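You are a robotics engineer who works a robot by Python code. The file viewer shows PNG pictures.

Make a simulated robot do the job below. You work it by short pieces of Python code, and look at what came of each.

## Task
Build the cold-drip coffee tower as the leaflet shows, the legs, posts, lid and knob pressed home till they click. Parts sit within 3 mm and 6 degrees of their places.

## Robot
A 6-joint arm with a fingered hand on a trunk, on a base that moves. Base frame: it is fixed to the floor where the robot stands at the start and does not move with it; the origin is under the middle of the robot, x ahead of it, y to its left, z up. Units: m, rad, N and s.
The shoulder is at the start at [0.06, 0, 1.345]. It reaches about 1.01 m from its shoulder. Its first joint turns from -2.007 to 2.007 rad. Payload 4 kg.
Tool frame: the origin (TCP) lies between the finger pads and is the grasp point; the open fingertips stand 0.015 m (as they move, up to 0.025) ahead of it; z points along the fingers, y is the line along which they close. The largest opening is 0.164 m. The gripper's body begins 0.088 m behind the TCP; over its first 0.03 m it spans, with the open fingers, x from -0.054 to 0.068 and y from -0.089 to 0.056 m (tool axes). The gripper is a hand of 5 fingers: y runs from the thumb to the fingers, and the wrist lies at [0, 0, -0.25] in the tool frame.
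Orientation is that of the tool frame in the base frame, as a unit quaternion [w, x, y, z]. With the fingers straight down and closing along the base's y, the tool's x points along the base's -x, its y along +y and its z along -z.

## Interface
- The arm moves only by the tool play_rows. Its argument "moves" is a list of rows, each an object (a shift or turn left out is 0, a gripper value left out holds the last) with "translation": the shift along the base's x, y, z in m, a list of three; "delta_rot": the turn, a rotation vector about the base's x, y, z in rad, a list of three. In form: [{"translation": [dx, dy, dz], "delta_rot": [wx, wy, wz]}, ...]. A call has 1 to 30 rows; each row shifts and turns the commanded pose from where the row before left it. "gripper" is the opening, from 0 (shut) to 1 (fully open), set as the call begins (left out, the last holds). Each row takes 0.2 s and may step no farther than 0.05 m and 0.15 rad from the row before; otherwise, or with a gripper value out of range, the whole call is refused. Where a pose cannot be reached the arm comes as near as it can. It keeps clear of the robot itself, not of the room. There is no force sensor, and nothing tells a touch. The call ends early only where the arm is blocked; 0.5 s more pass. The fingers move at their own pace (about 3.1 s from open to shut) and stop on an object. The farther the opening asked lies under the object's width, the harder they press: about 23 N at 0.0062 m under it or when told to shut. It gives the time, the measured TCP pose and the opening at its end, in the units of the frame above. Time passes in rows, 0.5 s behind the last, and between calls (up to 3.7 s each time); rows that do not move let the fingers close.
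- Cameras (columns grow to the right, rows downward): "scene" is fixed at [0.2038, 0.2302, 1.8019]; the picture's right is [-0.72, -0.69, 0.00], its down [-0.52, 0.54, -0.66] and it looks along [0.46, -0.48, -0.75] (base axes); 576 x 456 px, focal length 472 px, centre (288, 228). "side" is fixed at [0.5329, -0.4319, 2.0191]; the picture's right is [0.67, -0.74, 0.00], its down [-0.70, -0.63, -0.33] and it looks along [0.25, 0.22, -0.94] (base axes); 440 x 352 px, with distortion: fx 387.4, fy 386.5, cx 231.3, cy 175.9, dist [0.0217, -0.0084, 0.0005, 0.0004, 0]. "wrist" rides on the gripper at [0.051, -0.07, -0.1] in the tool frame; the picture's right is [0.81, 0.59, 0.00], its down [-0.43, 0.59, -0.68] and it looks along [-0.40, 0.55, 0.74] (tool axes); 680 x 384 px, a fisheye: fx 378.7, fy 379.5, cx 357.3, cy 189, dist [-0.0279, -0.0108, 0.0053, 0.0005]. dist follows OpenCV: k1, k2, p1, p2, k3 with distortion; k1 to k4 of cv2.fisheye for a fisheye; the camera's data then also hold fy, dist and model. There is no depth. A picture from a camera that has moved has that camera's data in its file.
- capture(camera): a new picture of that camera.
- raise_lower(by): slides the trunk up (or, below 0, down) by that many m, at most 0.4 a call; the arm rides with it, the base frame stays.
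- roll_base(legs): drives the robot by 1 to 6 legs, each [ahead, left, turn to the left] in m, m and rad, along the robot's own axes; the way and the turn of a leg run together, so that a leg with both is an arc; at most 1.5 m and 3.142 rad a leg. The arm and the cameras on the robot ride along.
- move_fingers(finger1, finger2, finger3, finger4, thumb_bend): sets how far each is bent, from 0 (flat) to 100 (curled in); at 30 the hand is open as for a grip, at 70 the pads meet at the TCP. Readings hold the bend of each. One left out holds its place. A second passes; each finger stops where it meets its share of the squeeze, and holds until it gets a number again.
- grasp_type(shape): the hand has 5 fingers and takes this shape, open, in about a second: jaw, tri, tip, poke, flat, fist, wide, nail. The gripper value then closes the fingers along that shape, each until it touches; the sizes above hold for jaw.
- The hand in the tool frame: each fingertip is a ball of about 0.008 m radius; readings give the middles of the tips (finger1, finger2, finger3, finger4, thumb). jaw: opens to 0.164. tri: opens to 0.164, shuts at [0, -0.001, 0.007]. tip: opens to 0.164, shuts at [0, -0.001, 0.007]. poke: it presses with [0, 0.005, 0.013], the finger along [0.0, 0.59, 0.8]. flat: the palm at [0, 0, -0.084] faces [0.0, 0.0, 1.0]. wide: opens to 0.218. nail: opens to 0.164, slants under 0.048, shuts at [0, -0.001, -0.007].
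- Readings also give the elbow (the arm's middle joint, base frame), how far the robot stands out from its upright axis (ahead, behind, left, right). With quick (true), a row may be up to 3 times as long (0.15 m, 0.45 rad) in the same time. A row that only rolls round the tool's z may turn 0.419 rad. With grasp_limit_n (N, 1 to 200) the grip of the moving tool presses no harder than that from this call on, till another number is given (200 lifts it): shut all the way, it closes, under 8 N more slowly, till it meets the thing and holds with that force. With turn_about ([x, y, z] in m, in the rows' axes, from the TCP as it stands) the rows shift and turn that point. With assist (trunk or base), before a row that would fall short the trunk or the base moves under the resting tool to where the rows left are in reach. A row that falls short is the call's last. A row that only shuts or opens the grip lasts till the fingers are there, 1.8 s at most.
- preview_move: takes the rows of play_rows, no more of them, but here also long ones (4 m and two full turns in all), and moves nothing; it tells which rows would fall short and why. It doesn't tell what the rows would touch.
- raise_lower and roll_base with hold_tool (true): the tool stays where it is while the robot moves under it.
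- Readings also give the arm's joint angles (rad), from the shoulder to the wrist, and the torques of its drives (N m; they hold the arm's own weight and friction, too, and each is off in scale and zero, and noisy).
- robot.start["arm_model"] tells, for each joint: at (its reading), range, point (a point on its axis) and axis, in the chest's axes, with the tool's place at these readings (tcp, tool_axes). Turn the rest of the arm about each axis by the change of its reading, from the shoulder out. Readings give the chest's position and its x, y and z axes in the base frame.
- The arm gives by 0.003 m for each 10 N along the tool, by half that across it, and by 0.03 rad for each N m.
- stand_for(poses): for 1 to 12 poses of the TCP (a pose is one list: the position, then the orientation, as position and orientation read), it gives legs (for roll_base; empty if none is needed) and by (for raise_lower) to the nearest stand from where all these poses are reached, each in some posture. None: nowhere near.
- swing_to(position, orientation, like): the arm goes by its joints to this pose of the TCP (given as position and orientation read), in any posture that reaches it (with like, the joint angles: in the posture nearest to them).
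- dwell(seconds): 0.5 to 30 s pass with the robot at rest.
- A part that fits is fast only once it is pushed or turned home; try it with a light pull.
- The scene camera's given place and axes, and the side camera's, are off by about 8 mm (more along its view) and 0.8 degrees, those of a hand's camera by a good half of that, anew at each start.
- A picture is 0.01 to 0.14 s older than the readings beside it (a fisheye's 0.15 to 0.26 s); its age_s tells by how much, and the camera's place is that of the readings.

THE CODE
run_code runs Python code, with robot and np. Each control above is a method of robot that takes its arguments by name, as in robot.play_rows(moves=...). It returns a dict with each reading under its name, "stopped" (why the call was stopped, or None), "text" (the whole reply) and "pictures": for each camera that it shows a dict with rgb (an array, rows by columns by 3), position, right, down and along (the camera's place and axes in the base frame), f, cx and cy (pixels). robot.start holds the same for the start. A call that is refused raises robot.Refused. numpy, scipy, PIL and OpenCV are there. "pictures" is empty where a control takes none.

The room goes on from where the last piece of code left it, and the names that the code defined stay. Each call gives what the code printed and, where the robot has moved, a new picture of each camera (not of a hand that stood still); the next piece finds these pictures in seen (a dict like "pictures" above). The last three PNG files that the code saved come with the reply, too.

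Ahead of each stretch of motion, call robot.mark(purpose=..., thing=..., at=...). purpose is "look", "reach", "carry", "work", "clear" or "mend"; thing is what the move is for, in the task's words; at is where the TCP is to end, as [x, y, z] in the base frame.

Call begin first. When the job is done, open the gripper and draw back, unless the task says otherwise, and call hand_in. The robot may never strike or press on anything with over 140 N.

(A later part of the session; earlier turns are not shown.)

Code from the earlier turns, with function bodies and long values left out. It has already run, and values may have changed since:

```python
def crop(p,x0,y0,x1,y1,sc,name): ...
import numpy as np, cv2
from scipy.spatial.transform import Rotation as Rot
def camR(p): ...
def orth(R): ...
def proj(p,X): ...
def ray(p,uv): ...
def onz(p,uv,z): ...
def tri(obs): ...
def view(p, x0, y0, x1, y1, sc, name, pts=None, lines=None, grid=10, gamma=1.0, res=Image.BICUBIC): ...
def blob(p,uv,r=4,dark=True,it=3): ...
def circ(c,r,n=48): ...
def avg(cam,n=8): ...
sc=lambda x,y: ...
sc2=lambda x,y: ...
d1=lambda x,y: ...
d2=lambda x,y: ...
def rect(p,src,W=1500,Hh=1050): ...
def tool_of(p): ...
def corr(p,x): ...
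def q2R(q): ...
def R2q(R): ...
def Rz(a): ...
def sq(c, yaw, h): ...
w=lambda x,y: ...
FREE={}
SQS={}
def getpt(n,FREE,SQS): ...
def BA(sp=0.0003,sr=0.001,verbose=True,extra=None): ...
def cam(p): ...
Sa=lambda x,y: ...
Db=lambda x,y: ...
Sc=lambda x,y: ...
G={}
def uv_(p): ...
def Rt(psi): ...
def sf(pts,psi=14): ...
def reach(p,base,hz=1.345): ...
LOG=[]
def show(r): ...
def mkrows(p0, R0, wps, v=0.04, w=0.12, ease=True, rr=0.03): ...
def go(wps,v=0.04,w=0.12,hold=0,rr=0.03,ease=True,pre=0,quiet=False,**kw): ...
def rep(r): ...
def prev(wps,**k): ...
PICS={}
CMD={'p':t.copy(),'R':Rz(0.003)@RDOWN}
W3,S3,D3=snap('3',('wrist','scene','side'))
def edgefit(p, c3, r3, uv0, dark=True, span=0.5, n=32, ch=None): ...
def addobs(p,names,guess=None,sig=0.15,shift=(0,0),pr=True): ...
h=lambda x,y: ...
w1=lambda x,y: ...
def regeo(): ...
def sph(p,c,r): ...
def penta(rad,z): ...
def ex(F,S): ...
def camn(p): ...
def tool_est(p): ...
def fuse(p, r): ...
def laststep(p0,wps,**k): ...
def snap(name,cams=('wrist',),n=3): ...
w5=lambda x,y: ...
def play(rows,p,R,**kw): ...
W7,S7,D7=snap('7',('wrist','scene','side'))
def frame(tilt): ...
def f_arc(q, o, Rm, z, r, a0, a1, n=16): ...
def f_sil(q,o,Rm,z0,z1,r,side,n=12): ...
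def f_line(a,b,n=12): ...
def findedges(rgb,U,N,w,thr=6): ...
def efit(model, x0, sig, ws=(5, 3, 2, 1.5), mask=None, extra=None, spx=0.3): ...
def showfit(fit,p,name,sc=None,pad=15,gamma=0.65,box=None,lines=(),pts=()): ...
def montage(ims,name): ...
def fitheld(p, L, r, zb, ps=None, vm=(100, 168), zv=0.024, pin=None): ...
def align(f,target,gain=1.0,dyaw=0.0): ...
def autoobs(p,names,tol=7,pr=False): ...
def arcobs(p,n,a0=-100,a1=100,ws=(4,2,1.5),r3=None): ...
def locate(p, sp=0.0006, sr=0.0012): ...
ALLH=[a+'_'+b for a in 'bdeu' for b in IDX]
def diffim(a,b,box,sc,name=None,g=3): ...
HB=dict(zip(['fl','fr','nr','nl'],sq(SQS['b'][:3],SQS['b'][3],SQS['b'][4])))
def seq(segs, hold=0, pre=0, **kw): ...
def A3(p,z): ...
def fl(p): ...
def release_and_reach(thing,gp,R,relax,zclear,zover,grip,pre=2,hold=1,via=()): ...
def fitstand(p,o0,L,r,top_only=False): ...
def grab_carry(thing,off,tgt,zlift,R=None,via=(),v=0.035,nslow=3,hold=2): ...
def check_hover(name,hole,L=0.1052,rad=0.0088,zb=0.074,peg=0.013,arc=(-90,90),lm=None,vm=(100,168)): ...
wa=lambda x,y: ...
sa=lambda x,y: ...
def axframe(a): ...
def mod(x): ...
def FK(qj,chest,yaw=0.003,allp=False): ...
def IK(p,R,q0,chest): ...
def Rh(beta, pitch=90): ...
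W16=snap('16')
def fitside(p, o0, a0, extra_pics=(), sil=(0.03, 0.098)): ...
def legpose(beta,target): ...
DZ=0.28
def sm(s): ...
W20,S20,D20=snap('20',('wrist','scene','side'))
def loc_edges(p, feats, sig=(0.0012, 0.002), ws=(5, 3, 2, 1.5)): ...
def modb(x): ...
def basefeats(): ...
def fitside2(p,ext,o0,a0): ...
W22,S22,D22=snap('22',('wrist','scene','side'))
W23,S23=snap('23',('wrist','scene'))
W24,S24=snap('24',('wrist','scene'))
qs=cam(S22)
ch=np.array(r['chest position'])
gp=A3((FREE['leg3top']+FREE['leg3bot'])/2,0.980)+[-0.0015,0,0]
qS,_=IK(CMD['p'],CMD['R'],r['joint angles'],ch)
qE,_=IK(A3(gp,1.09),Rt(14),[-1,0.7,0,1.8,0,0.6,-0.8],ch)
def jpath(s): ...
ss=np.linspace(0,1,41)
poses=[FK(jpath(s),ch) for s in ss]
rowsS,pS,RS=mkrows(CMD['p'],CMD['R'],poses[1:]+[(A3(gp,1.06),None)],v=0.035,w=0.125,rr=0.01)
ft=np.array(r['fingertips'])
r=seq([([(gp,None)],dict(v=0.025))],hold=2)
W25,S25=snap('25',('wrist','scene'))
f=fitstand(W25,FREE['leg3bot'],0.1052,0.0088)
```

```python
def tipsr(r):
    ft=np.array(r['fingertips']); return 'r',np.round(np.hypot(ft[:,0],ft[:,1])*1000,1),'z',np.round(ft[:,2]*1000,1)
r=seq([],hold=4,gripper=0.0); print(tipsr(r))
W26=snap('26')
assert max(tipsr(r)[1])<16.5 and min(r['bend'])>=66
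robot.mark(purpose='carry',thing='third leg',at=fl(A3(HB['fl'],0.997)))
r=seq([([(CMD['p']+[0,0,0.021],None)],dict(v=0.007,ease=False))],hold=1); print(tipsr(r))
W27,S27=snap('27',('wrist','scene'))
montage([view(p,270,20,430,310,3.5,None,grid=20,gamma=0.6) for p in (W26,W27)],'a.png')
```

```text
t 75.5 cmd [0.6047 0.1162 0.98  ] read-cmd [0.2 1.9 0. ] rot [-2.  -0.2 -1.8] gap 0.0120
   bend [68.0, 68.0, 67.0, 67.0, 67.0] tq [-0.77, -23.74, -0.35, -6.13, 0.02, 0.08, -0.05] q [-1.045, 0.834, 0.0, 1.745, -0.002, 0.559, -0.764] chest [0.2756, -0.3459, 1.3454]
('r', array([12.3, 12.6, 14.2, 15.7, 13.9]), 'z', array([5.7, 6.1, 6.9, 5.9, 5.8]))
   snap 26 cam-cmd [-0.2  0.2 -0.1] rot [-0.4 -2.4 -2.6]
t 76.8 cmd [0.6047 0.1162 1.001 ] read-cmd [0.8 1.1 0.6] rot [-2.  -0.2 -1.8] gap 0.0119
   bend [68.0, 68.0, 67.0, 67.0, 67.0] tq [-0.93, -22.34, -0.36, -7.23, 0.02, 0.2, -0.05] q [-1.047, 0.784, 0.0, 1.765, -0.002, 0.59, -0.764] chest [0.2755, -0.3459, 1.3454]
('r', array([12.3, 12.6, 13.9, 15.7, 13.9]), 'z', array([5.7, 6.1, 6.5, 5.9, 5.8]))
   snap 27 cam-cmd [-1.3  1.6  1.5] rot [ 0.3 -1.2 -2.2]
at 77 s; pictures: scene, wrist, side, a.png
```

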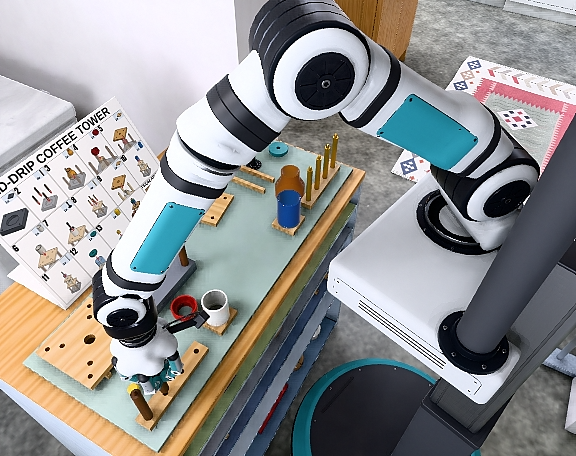

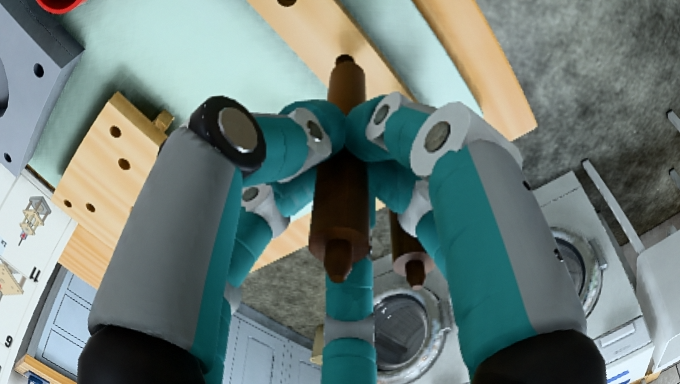

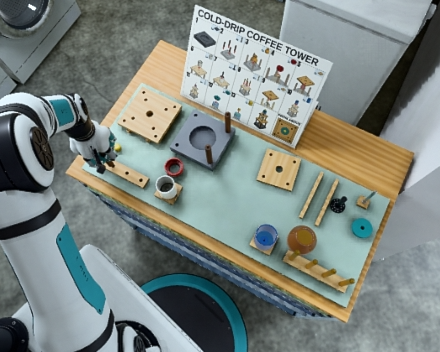

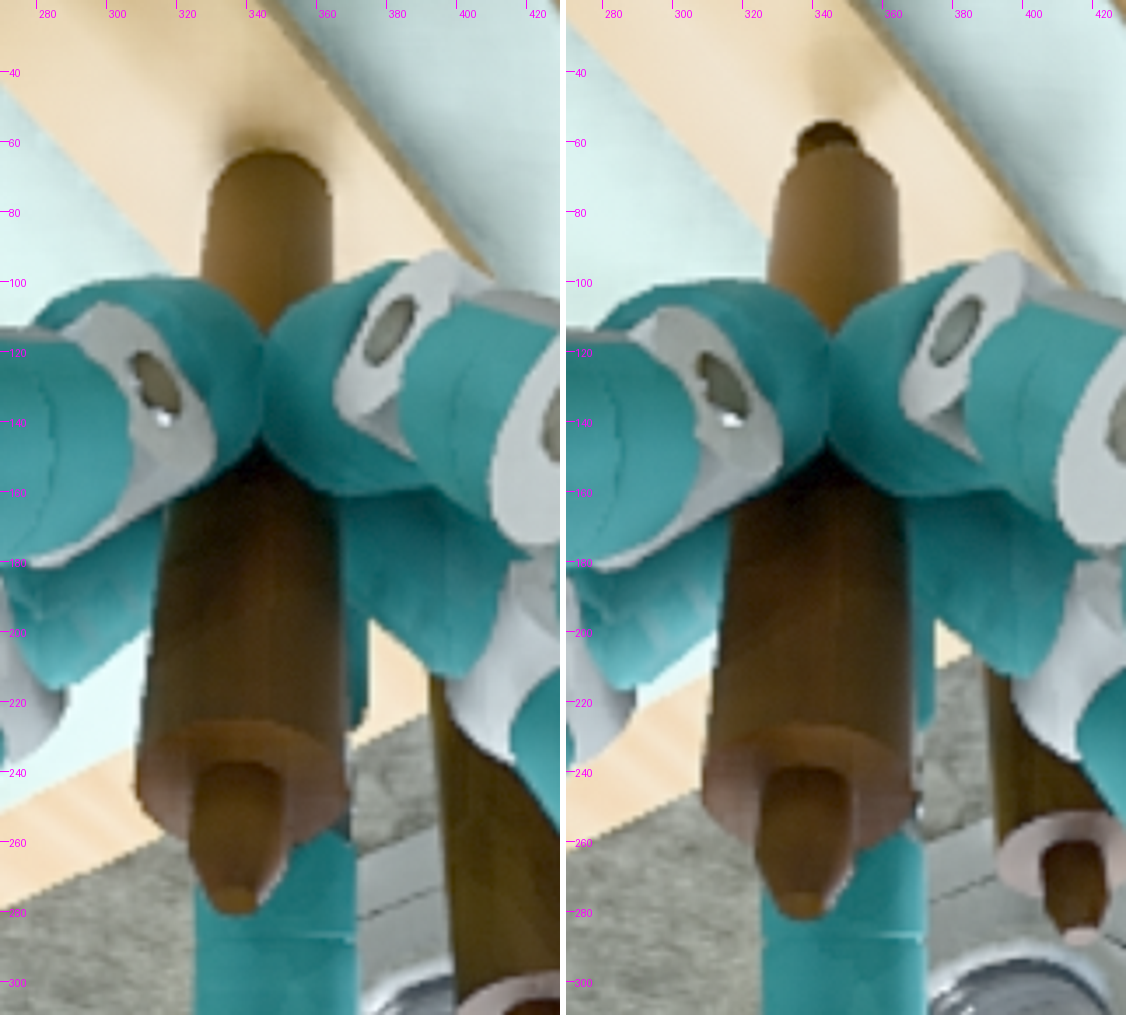

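```python
tgt=HB['fl']+[-0.0005,-0.0003,0.075+0.021]
r=seq([([(A3(CMD['p'],1.052),None),(A3(tgt,1.052),None),(tgt,None)],dict(v=0.03,rr=0.025))],hold=2); print(tipsr(r))
def check_hover(name,hole,L=0.1052,rad=0.0088,zb=0.075,peg=0.012,arc=(-90,90),lm=None,vm=(100,168),hr=0.0053):
    W,S=snap(name,('wrist','scene'))
    autoobs(W,[k for k in (lm or LM) if k!=hole]); locate(W); fh=arcobs(W,hole,*arc); locate(W)
    f=fitheld(W,L,rad,zb,None,vm=vm); H=getpt(hole,FREE,SQS)
    tip=f['o']-f['ax']*peg; print('peg tip - hole',(tip-H)*1000,'tool-cmd',(f['t']-CMD['p'])*1000)
    q=camn(W); qs=cam(S); u=proj(qs,H)[0]
    montage([showfit(f,W,None,sc=3.3,box=(290,20,410,300),lines=[proj(q,circ(H,hr))]),showfit(f,W,None,sc=8,box=(320,35,380,110),lines=[proj(q,circ(H,hr)),proj(q,circ(tip,0.003))]),
      view(S,u[0]-20,u[1]-28,u[0]+15,u[1]+10,12,None,lines=[proj(qs,circ(f['o']-f['ax']*z,rr)) for z,rr in ((0,rad),(peg,0.003))]+[proj(qs,f_sil(qs,f['o'],frame(f['x'][3:5]),0,0.03,rad,s)) for s in (1,-1)],gamma=0.7)],'a.png')
    return f,H
LM=[k for k in ALLH if k not in('b_fr','b_nr')]
f,Hh=check_hover('28','b_fl')
```

```text
t 80.4 cmd [0.8942 0.0405 1.0185] read-cmd [ 0.7  2.  -0.9] rot [-0.2  2.  -1.8] gap 0.0000
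   bend [67.0, 67.0, 67.0, 69.0, 70.0] tq [-0.92, -28.69, -0.26, -8.83, -0.01, 0.0, -0.06] q [-0.607, 1.082, 0.0, 1.119, 0.002, 0.941, -1.206] chest [0.2781, -0.3456, 1.3449]
('r', array([6.5, 6.2, 5. , 9.5, 9.4]), 'z', array([9.6, 9.4, 9.9, 6.8, 8.5]))
   snap 28 cam-cmd [-0.4  0.5  0. ] rot [ 0.3  1.9 -2.9]
  obs W28 {'d_fr': [0.1, 1.9], 'd_nr': [0.4, 1.6], 'd_nl': [0.1, 1.4], 'e_fl': [0.2, 1.4], 'e_fr': [0.1, 1.7], 'e_nr': [0.3, 1.6], 'e_nl': [0.3, 1.4]}
  locate W28 [-0.01 -0.99  0.13 -0.65  0.25 -0.25] rms 0.06 []
  arc b_fl [346.6308  64.0635] off mm [ 0.0006 -0.2458] rms 0.10
  locate W28 [ 0.03 -0.91  0.29 -0.78  0.08  0.14] rms 0.09 []
held: bottom [0.8981 0.0433 0.9411] tilt deg [-2.7504 -0.5945] sd [0.1355 0.2564 0.3247 1.6554 3.1273] rms 0.54 [-0.24, -0.0, 0.48, -0.02, 0.83, 0.64, 0.23]
  in tool: bottom [-4.5493  0.9866 76.0294] at tips [-1.0648  1.0732  8.1188]
peg tip - hole [3.9983 2.5658 6.6326] tool-cmd [-0.1003  0.7444 -1.3426]
at 83 s; pictures: scene, wrist, side, a.png
```

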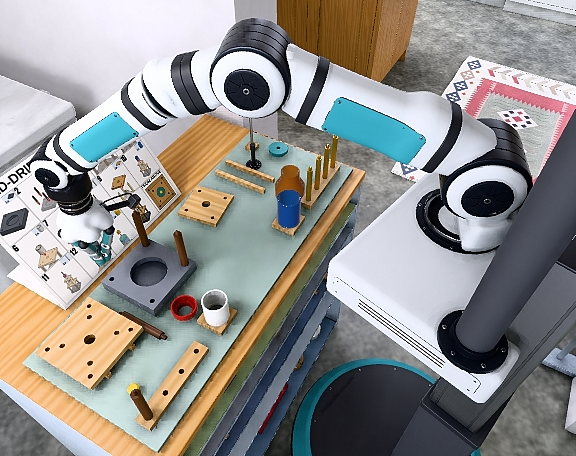

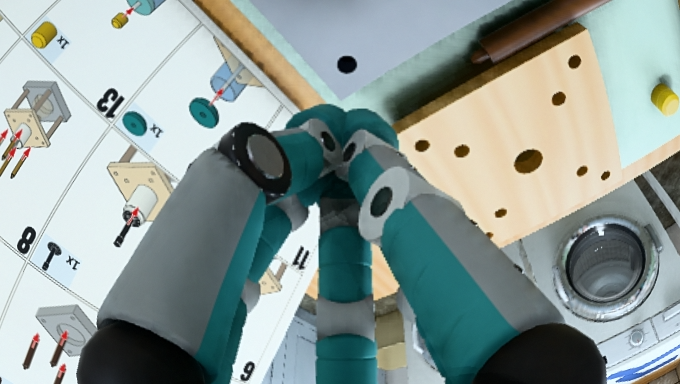

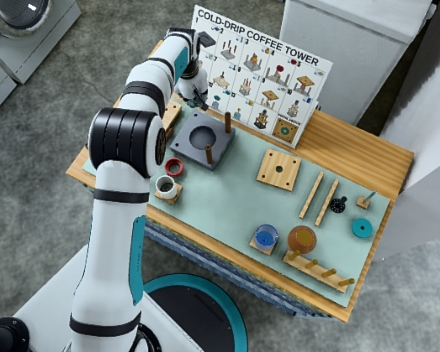

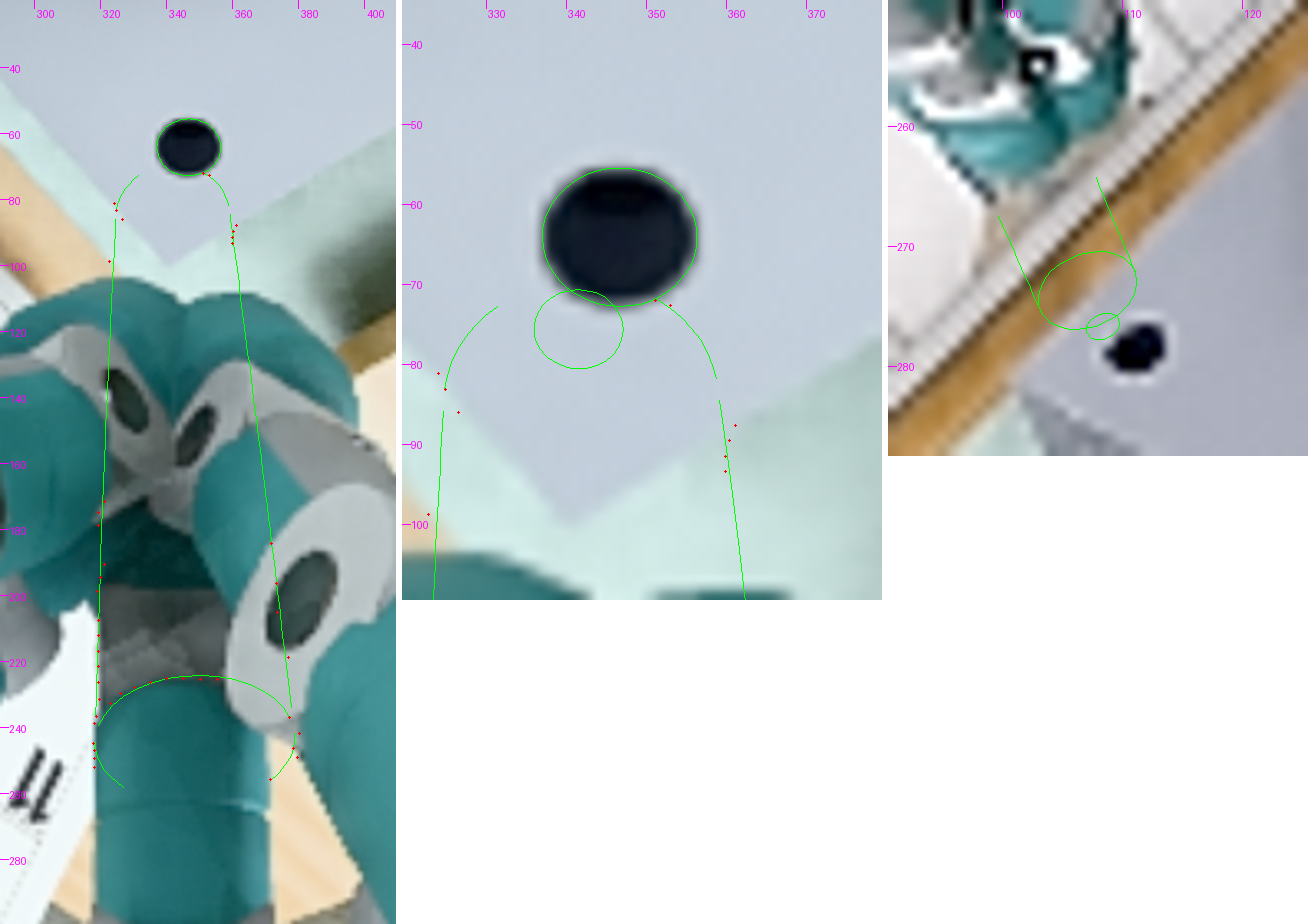

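```python
print(LOG[-1]['text'])
W29,S29,D29=snap('29',('wrist','scene','side'))
montage([view(p,95,285,205,375,6,None,gamma=0.7) for p in (PICS['S28'],S29)],'a.png')
montage([view(p,430,0,650,110,3,None,gamma=0.6,grid=20) for p in (PICS['W28'],W29)],'b.png')
```

```text
time_s: 80.4
position: [0.8949, 0.0425, 1.0176]
orientation: [-0.001, -0.121, 0.993, 0.0]
finger_gap: 0.0
shape: jaw
bend: [67.0, 67.0, 67.0, 69.0, 70.0]
fingertips: [[0.006, -0.0024, 0.0096], [0.004, 0.0048, 0.0094], [-0.0032, 0.0038, 0.0099], [-0.0083, -0.0047, 0.0068], [0.0, -0.0094, 0.0085]]
joint angles: [-0.607, 1.082, 0.0, 1.119, 0.002, 0.941, -1.206]
joint torques: [-0.92, -28.69, -0.26, -8.83, -0.01, 0.0, -0.06]
elbow: [0.6058, -0.1626, 1.4763]
joints allow a turn about the tool's z of: [4.189, -1.745]
trunk travel left (down, up): [-0.873, 0.117]
robot x, y, heading: [0.2724, -0.3493, 0.002]
stands out: [0.68, 0.321, 0.449, 0.308]
chest position: [0.2781, -0.3456, 1.3449]
chest axes: [[1.0, 0.0, -0.0019], [0.0, 1.0, -0.0024], [0.0019, 0.0024, 1.0]]
   snap 29 cam-cmd [-0.4  0.5  0. ] rot [ 0.3  1.9 -2.9]
at 89 s; pictures: a.png, b.png
```

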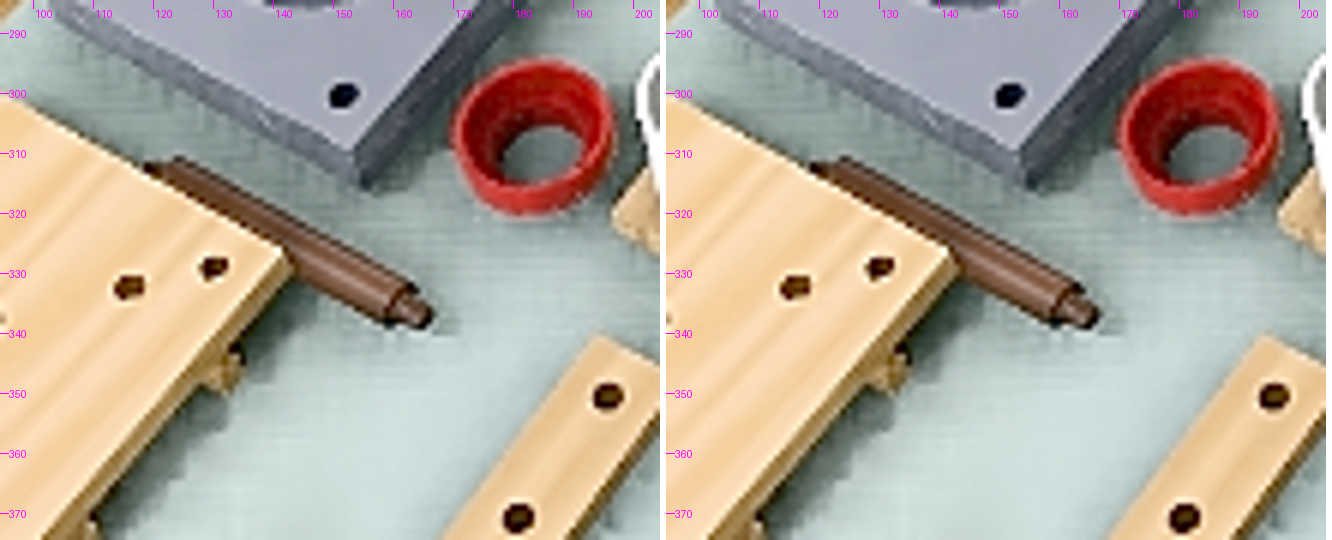

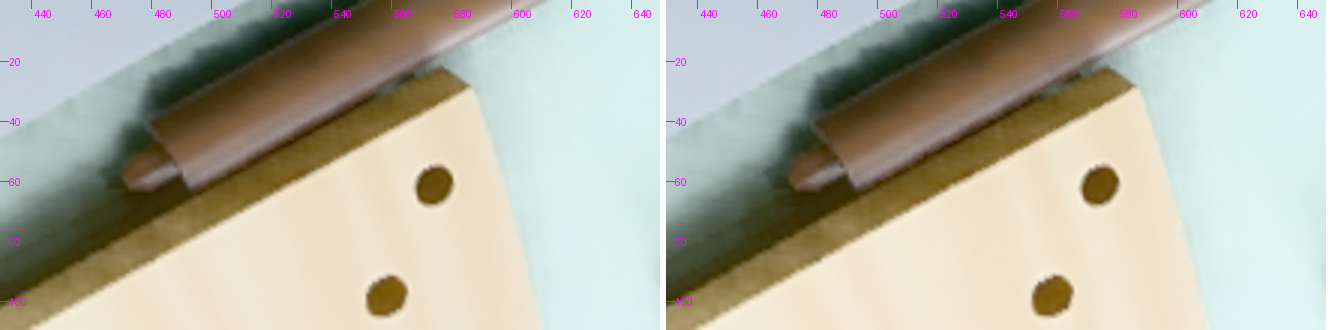

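```python
p0=np.array([0.6047,0.1162,1.001])
rr_,_,_=mkrows(p0,Rt(14),[(A3(p0,1.052),None),(A3(tgt,1.052),None),(tgt,None)],v=0.03,rr=0.025)
print(p0+np.cumsum([x['translation'] for x in rr_],0)); print(np.abs([x['delta_rot'] for x in rr_]).max())
autoobs(W29,LM); locate(W29); autoobs(S29,[k for k in ALLH if k not in('b_fr','b_nr')])
q=camn(W29); qs=cam(S29); zl=0.8995
B=onz(qs,(161.3,334.5),zl)[0]; T=onz(q,(485.5,52),zl)[0]; print(B,T,np.linalg.norm(T-B))
def mod(x):
    o=x[:3]; Rm=axframe(np.array([np.cos(x[3]),np.sin(x[3]),x[4]])); F=[]
    F+=[(W29,q,f_sil(q,o,Rm,0.02,0.1,0.0088,s,30)) for s in (1,-1)]+[(S29,qs,f_sil(qs,o,Rm,0.004,0.04,0.0088,s,14)) for s in (1,-1)]
    F+=[(W29,q,f_arc(q,o,Rm,0.1052,0.0088,-80,80,12)),(S29,qs,f_arc(qs,o,Rm,0,0.0088,-80,80,10),0.5)]
    return F
d=T-B
fL=efit(mod,list(B)+[np.arctan2(d[1],d[0]),0],[.004,.004,.002,.05,.003],ws=(4,3,2,1.5)); x=fL['x']; print(x,np.degrees(x[3]),fL['rms'],fL['mean'])
LB=x[:3]; LA=np.array([np.cos(x[3]),np.sin(x[3]),0]); print('bottom',LB,uv_(LB),'top',LB+LA*0.1052,uv_(LB+LA*0.1052))
print('deck',uv_(SQS['d'][:3]),'base',uv_(SQS['b'][:3]),'funnel',uv_(G['funtop']))
montage([showfit(fL,W29,None,sc=4,box=(450,0,640,90)),showfit(fL,S29,None,sc=9,box=(110,300,175,350))],'a.png')
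```

```text
[[0.6047 0.1162 1.0165]
 [0.6092 0.115  1.0437]
 [0.6341 0.1085 1.052 ]
 [0.6614 0.1014 1.052 ]
 [0.6887 0.0943 1.052 ]
 [0.7159 0.0871 1.052 ]
 [0.7432 0.08   1.052 ]
 [0.7705 0.0729 1.052 ]
 [0.7978 0.0657 1.052 ]
 [0.8251 0.0586 1.052 ]
 [0.8523 0.0515 1.052 ]
 [0.8796 0.0444 1.0511]
 [0.8942 0.0405 1.0312]
 [0.8942 0.0405 1.0185]]
0.0
  obs W29 {'b_fl': [-0.2, 1.6], 'd_fr': [0.0, 1.9], 'd_nr': [0.3, 1.6], 'd_nl': [0.1, 1.4], 'e_fl': [0.2, 1.4], 'e_fr': [-0.0, 1.7], 'e_nr': [0.3, 1.6], 'e_nl': [0.2, 1.4]}
  locate W29 [ 0.1  -0.97  0.25 -0.67  0.15 -0.1 ] rms 0.08 []
  obs S29 {'b_fl': [0.0, -0.2], 'b_nl': [0.1, -0.0], 'd_fl': [0.0, 0.1], 'd_fr': [-0.2, 0.0], 'd_nr': [-0.0, 0.1], 'd_nl': [0.0, 0.1], 'e_fl': [0.1, 0.1], 'e_fr': [-0.0, -0.0], 'e_nr': [-0.2, 0.0], 'e_nl': [0.0, 0.2], 'u_fl': [0.1, -0.1], 'u_fr': [-0.1, -0.1], 'u_nr': [0.1, -0.1], 'u_nl': [-0.1, 0.0]}
[0.7142 0.0444 0.8995] [0.814  0.072  0.8995] 0.10353208358918731
[ 0.712   0.045   0.8986  0.26   -0.001 ] 14.895174825520659 0.16638313148936534 [-0.3, 0.14, 0.12, -0.08, -0.01, -0.56]
bottom [0.712  0.045  0.8986] [ 0.7018 -0.1286  0.8986] top [0.8137 0.072  0.8986] [ 0.807  -0.127   0.8986]
deck [ 0.816  -0.0438  0.9188] base [ 0.8199 -0.2346  0.9225] funnel [ 0.6981 -0.2024  0.914 ]
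at 89 s; pictures: a.png
```

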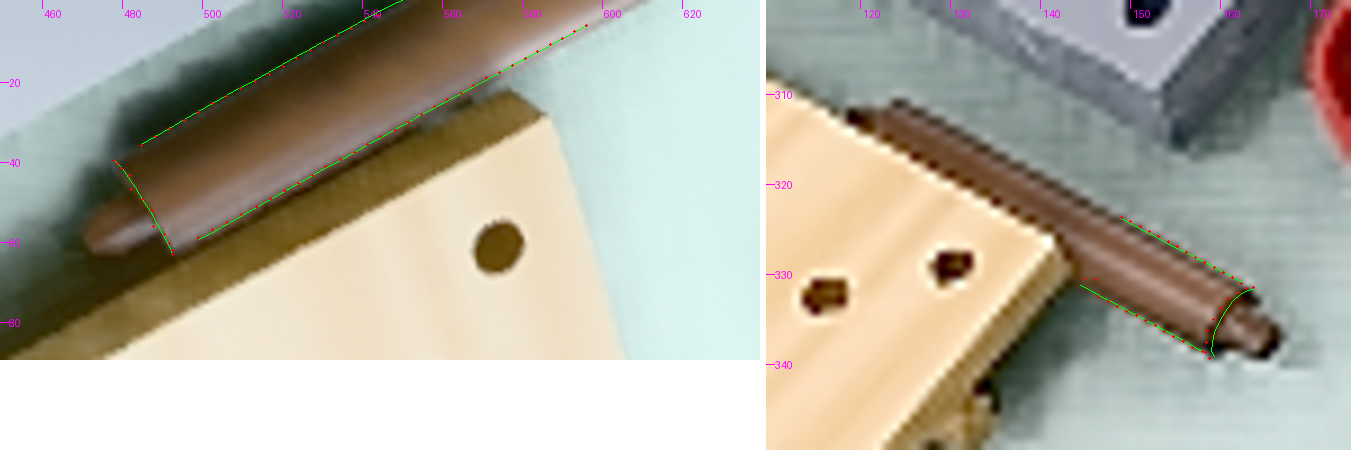

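```python
def in_tool_plane(p,uv,az,off):
    # point of a finger's side face: plane through the tool axis at azimuth az, shifted sideways by off
    q=cam(p); t,R=tool_of(p); o=R.T@(q['position']-t); d=R.T@ray(q,uv)[0]; a=np.radians(az)
    n=np.array([-np.sin(a),np.cos(a),0]); X=o+d*(off-o@n)/(d@n); return np.round([X@[np.cos(a),np.sin(a),0],X[2]],4)
for nm,p,pts_ in (('b59',W25,[(426,68),(491,91)]),('b67',W26,[(381,114),(436,137)]),('b30',W3,[(564,52)]),('b41',W16,[(497,2),(569,50)])):
    print(nm,[in_tool_plane(p,uv,-18,-0.009) for uv in pts_])
print('thumb b59',[in_tool_plane(W25,uv,-90,0.009) for uv in [(277,93),(186,88)]],'f4',in_tool_plane(W25,(213,203),198,0.009),'f2',in_tool_plane(W16,(488,205),54,-0.009))
montage([view(S3,150,130,250,250,6,None,gamma=0.7),view(D20,185,165,255,255,8,None,gamma=0.7)],'a.png')
montage([view(PICS['S4'],135,220,250,335,6,None,gamma=0.7),view(D3,165,95,245,195,7,None,gamma=0.7)],'b.png')
```

```text
b59 [array([ 0.0495, -0.0088]), array([ 0.061 , -0.0381])]
b67 [array([ 0.0306, -0.0073]), array([ 0.046 , -0.0361])]
b30 [array([ 0.0761, -0.0453])]
b41 [array([ 0.075 , -0.0127]), array([ 0.077 , -0.0458])]
thumb b59 [array([ 0.0416, -0.0102]), array([ 0.062 , -0.0365])] f4 [ 0.0478 -0.0059] f2 [ 0.0508 -0.0069]
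at 89 s; pictures: a.png, b.png
```

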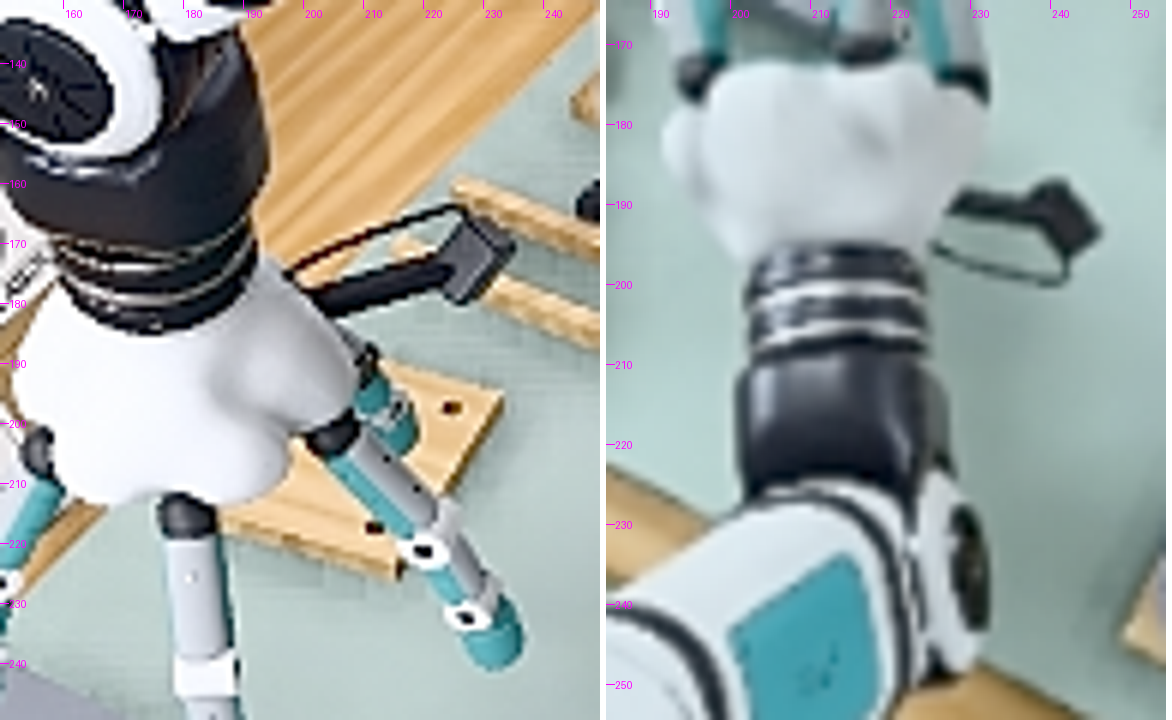

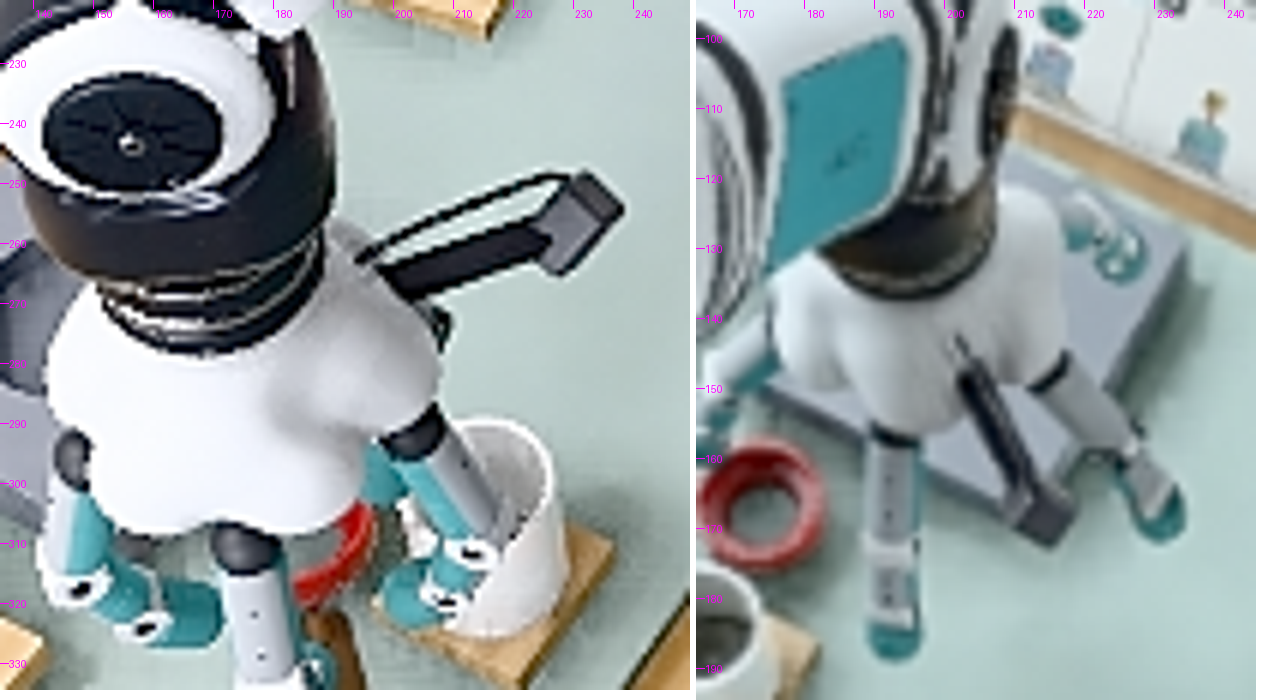

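```python
psiL=np.degrees(fL['x'][3])+18.0
pin=LB+LA*0.014; g1=pin-LA*0.0055; g1[2]=LB[2]+0.0025+0.007
robot.mark(purpose='mend',thing='fallen third leg',at=fl(g1))
r=robot.grasp_type(shape='poke'); print(r['time_s'],r['bend'],r['fingertips'])
r=seq([([(A3(g1,1.02)*0.6+A3(CMD['p'],1.02)*0.4,None),(A3(g1,0.985),Rt(psiL))],dict(v=0.03,rr=0.03))],hold=1); print(r['fingertips'],r['shape'])
W30,S30=snap('30',('wrist','scene'))
view(S30,95,225,225,345,8,'a.png',gamma=0.7)
```

```text
91.1 [76.0, 76.0, 77.0, 75.0, 87.0] [[0.0235, -0.008, -0.0281], [0.014, 0.019, -0.0283], [-0.0148, 0.02, -0.0309], [-0.0235, -0.0064, -0.0287], [-0.0006, 0.0026, 0.005]]
t 93.3 cmd [0.7203 0.0472 0.985 ] read-cmd [-1.6  1.8 -0.2] rot [-5.   2.7 -4.6] gap 0.0000
   bend [75.0, 75.0, 76.0, 75.0, 81.0] tq [-1.3, -24.13, -0.11, -6.98, 0.08, 0.02, -0.04] q [-0.801, 0.85, 0.0, 1.695, -0.002, 0.602, -1.339] chest [0.2768, -0.3455, 1.3444]
[[0.025, -0.0089, -0.0314], [0.0164, 0.022, -0.0323], [-0.016, 0.0222, -0.0317], [-0.0242, -0.0081, -0.0309], [0.0005, -0.0003, 0.0072]] poke
   snap 30 cam-cmd [-2.1  0.4  0.9] rot [-4.9  3.1 -3.7]
at 93 s; pictures: scene, wrist, side, a.png
```

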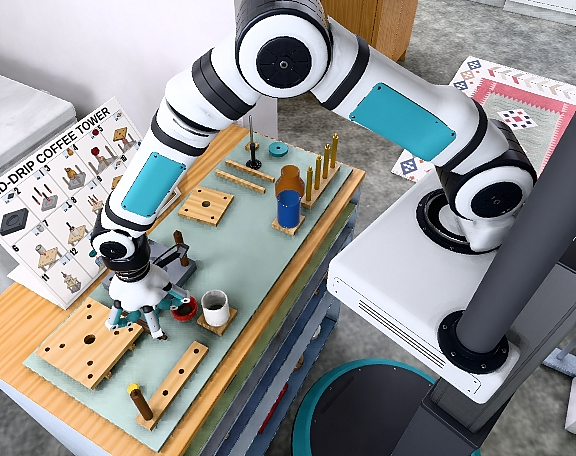

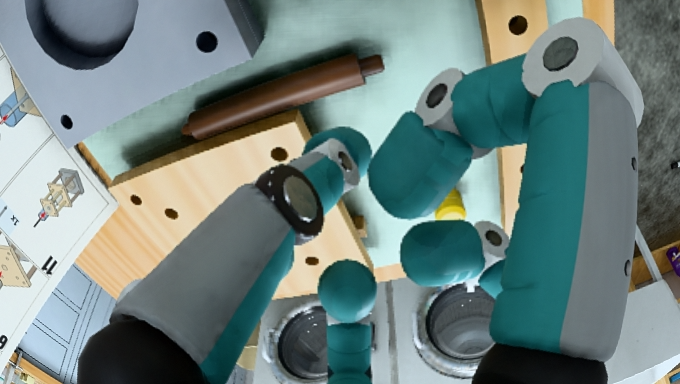

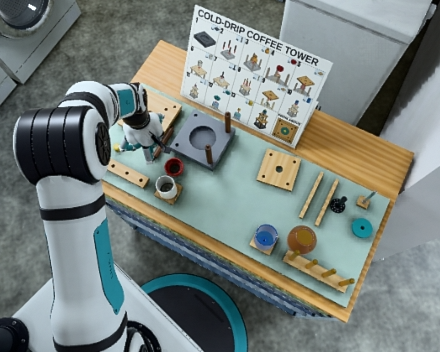

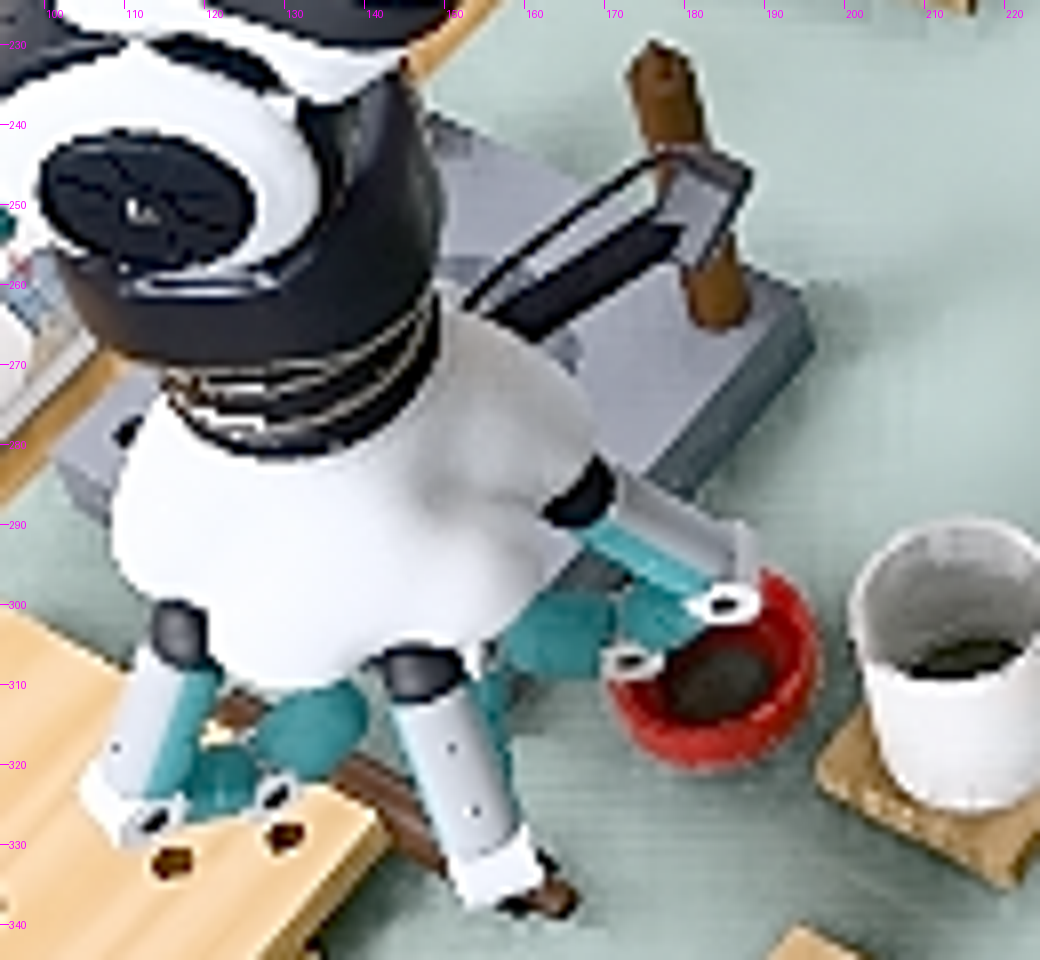

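```python
autoobs(W30,LM); locate(W30); q=camn(W30); t,R=tool_est(W30); print('tool-cmd',(t-CMD['p'])*1000)
def fitlying(p,LB,LA,sil=(0.004,0.1),ends=(True,True),ps=None,ssil=(0.004,0.04)):
    q=camn(p)
    def mod(x):
        o=x[:3]; Rm=axframe(np.array([np.cos(x[3]),np.sin(x[3]),0.0]))
        F=[(p,q,f_sil(q,o,Rm,sil[0],sil[1],0.0088,s,30)) for s in (1,-1)]
        if ends[0]: F+=[(p,q,f_arc(q,o,Rm,0,0.0088,40,85,8)),(p,q,f_arc(q,o,Rm,0,0.0088,-85,-40,8))]
        if ends[1]: F+=[(p,q,f_arc(q,o,Rm,0.1052,0.0088,40,85,8)),(p,q,f_arc(q,o,Rm,0.1052,0.0088,-85,-40,8))]
        if ps is not None: qs=cam(ps); F+=[(ps,qs,f_sil(qs,o,Rm,ssil[0],ssil[1],0.0088,s,14)) for s in (1,-1)]
        return F
    f=efit(mod,list(LB)+[np.arctan2(LA[1],LA[0])],[.004,.004,.0007,.08],ws=(6,4,3,2,1.5)); x=f['x']; print('lying',x[:3],uv_(x[:3]),np.degrees(x[3]),'rms %.2f'%f['rms'],f['mean'])
    return f,x[:3],np.array([np.cos(x[3]),np.sin(x[3]),0])
f,LB2,LA2=fitlying(W30,LB,LA); showfit(f,W30,'a.png',sc=5)
r=robot.move_fingers(finger3=61,thumb_bend=61); print(r['time_s'],r['bend'],r['fingertips'])
```

```text
obs W30 {'b_fl': [1.4, 1.9], 'b_nl': [1.4, 1.6], 'd_fr': [2.0, 1.5], 'd_nr': [1.8, 1.3], 'e_fr': [2.0, 1.4], 'e_nl': [1.8, 0.7]}
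  locate W30 [-0.5  -0.56 -0.4   0.08  2.35 -2.99] rms 0.11 []
tool-cmd [-1.0631  0.3629  0.2436]
lying [0.711  0.0445 0.9017] [ 0.7007 -0.1288  0.9017] 14.465329476327614 rms 0.24 [0.31, -0.2, 0.13, -0.41, 0.16, 0.03]
94.5 [75.0, 75.0, 81.0, 75.0, 32.0] [[0.025, -0.0089, -0.0314], [0.0164, 0.022, -0.0323], [-0.007, 0.0098, -0.0272], [-0.0242, -0.0081, -0.0309], [-0.0005, -0.0359, 0.0145]]
at 94 s; pictures: scene, wrist, side, a.png
```

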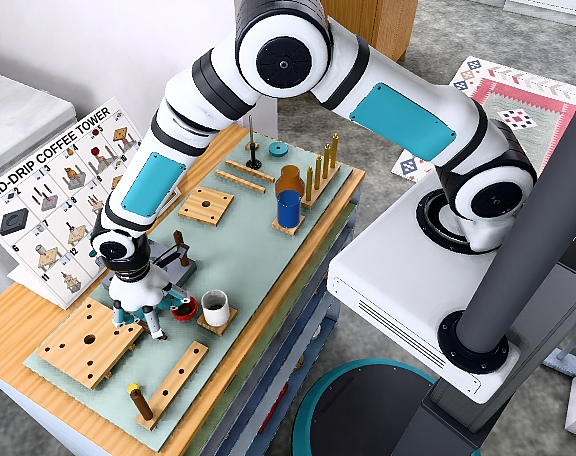

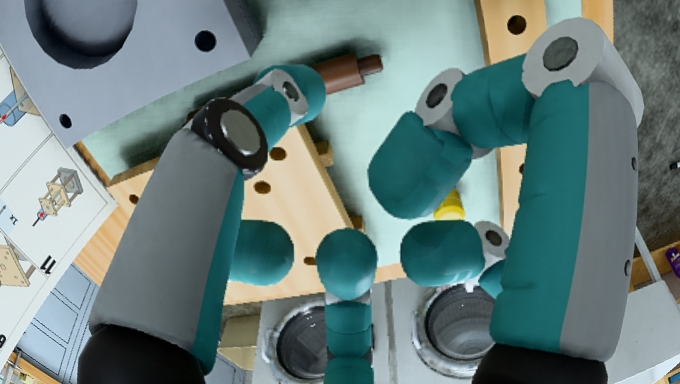

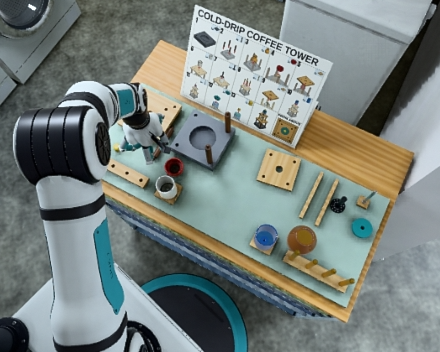

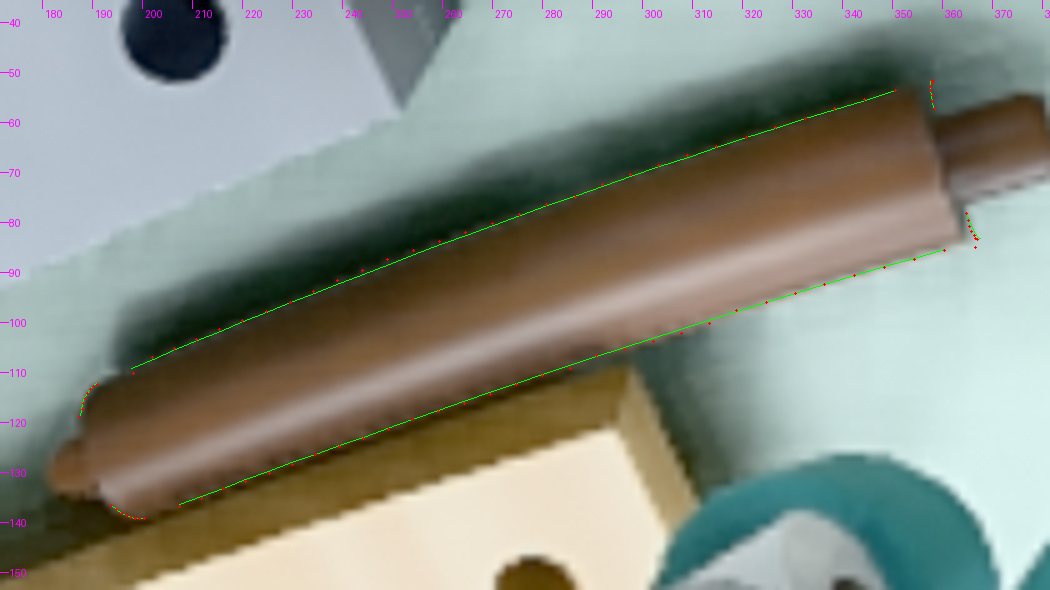

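```python
r=robot.dwell(seconds=1.0); LOG.append(r); print(r['time_s'],r['bend'],r['fingertips'],r['shape'])
```

```text
95.5 [75.0, 75.0, 77.0, 75.0, 62.0] [[0.025, -0.0089, -0.0314], [0.0164, 0.022, -0.0323], [-0.0061, 0.0073, -0.0154], [-0.0242, -0.0081, -0.0309], [0.0001, -0.0297, 0.0083]] fingers
at 95 s; pictures: scene, wrist, side
```

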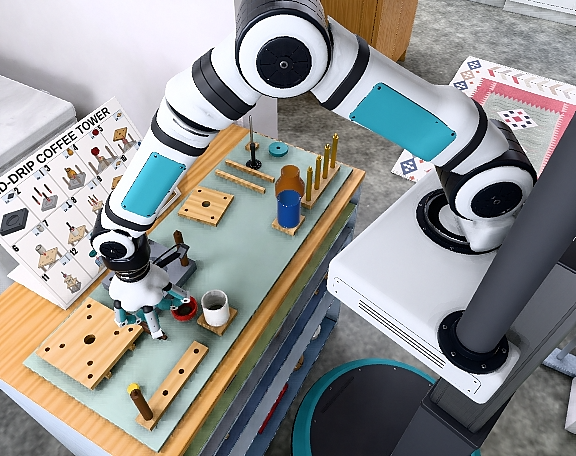

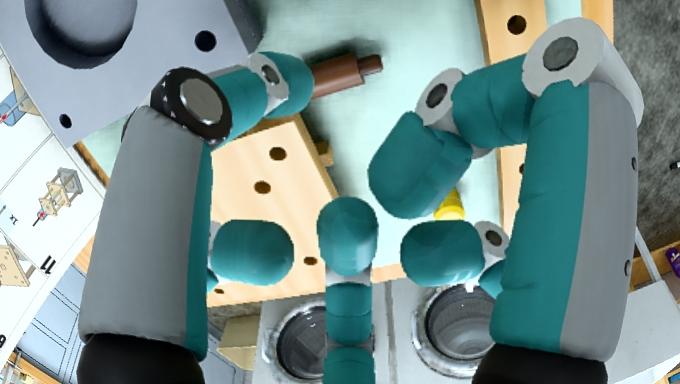

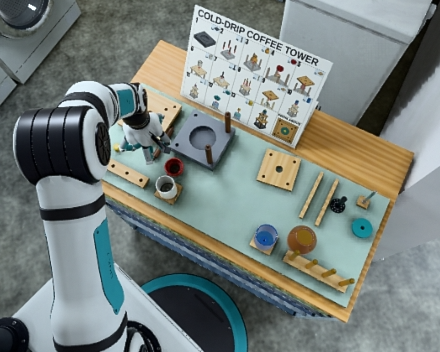

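```python
r=seq([([(A3(g1,0.955),None)],dict(v=0.004))],hold=1); print(r['fingertips'])
ft=np.array(r['fingertips'])
if abs(ft[2,2]-0.0065)>0.002 or np.hypot(*ft[2,:2])<0.024:
    r=robot.dwell(seconds=1.0); LOG.append(r); print(r['time_s'],r['bend'],r['fingertips'])
W31,S31=snap('31',('wrist','scene')); autoobs(W31,LM); locate(W31); t,R=tool_est(W31); print('tool-cmd',(t-CMD['p'])*1000,Rot.from_matrix(R@CMD['R'].T).as_rotvec()*1000)
q=camn(W31); Rm=axframe(LA)
view(W31,100,0,480,260,3.3,'a.png',grid=20,lines=[proj(q,f_sil(q,LB,Rm,0,0.1052,0.0088,s)) for s in (1,-1)]+[proj(q,f_arc(q,LB,Rm,0,0.0088,-90,90))])
```

```text
t 97.6 cmd [0.7203 0.0472 0.955 ] read-cmd [-0.1  1.3  1.4] rot [-5.5  4.6 -4.6] gap 0.0323
   bend [75.0, 75.0, 61.0, 75.0, 62.0] tq [-0.9, -24.55, -0.46, -6.75, -0.03, -0.03, -0.05] q [-0.799, 0.916, 0.0, 1.665, -0.002, 0.564, -1.339] chest [0.2768, -0.3453, 1.3444]
[[0.025, -0.0089, -0.0314], [0.0164, 0.022, -0.0323], [-0.0152, 0.0209, 0.0067], [-0.0242, -0.0081, -0.0309], [0.0003, -0.0229, 0.0054]]
   snap 31 cam-cmd [0.8 1.1 1.1] rot [-4.1  3.  -5.7]
  obs W31 {'b_fl': [0.0, 0.7], 'd_nr': [-1.6, 0.5], 'e_fl': [-0.8, -0.3], 'e_nl': [-1.6, -0.0]}
  locate W31 [ 0.99 -0.26 -1.    0.08 -0.37  0.18] rms 0.10 []
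tool-cmd [-0.7008  0.3957  1.8441] [-4.5628  3.8135 -4.8827]
at 98 s; pictures: scene, wrist, side, a.png
```

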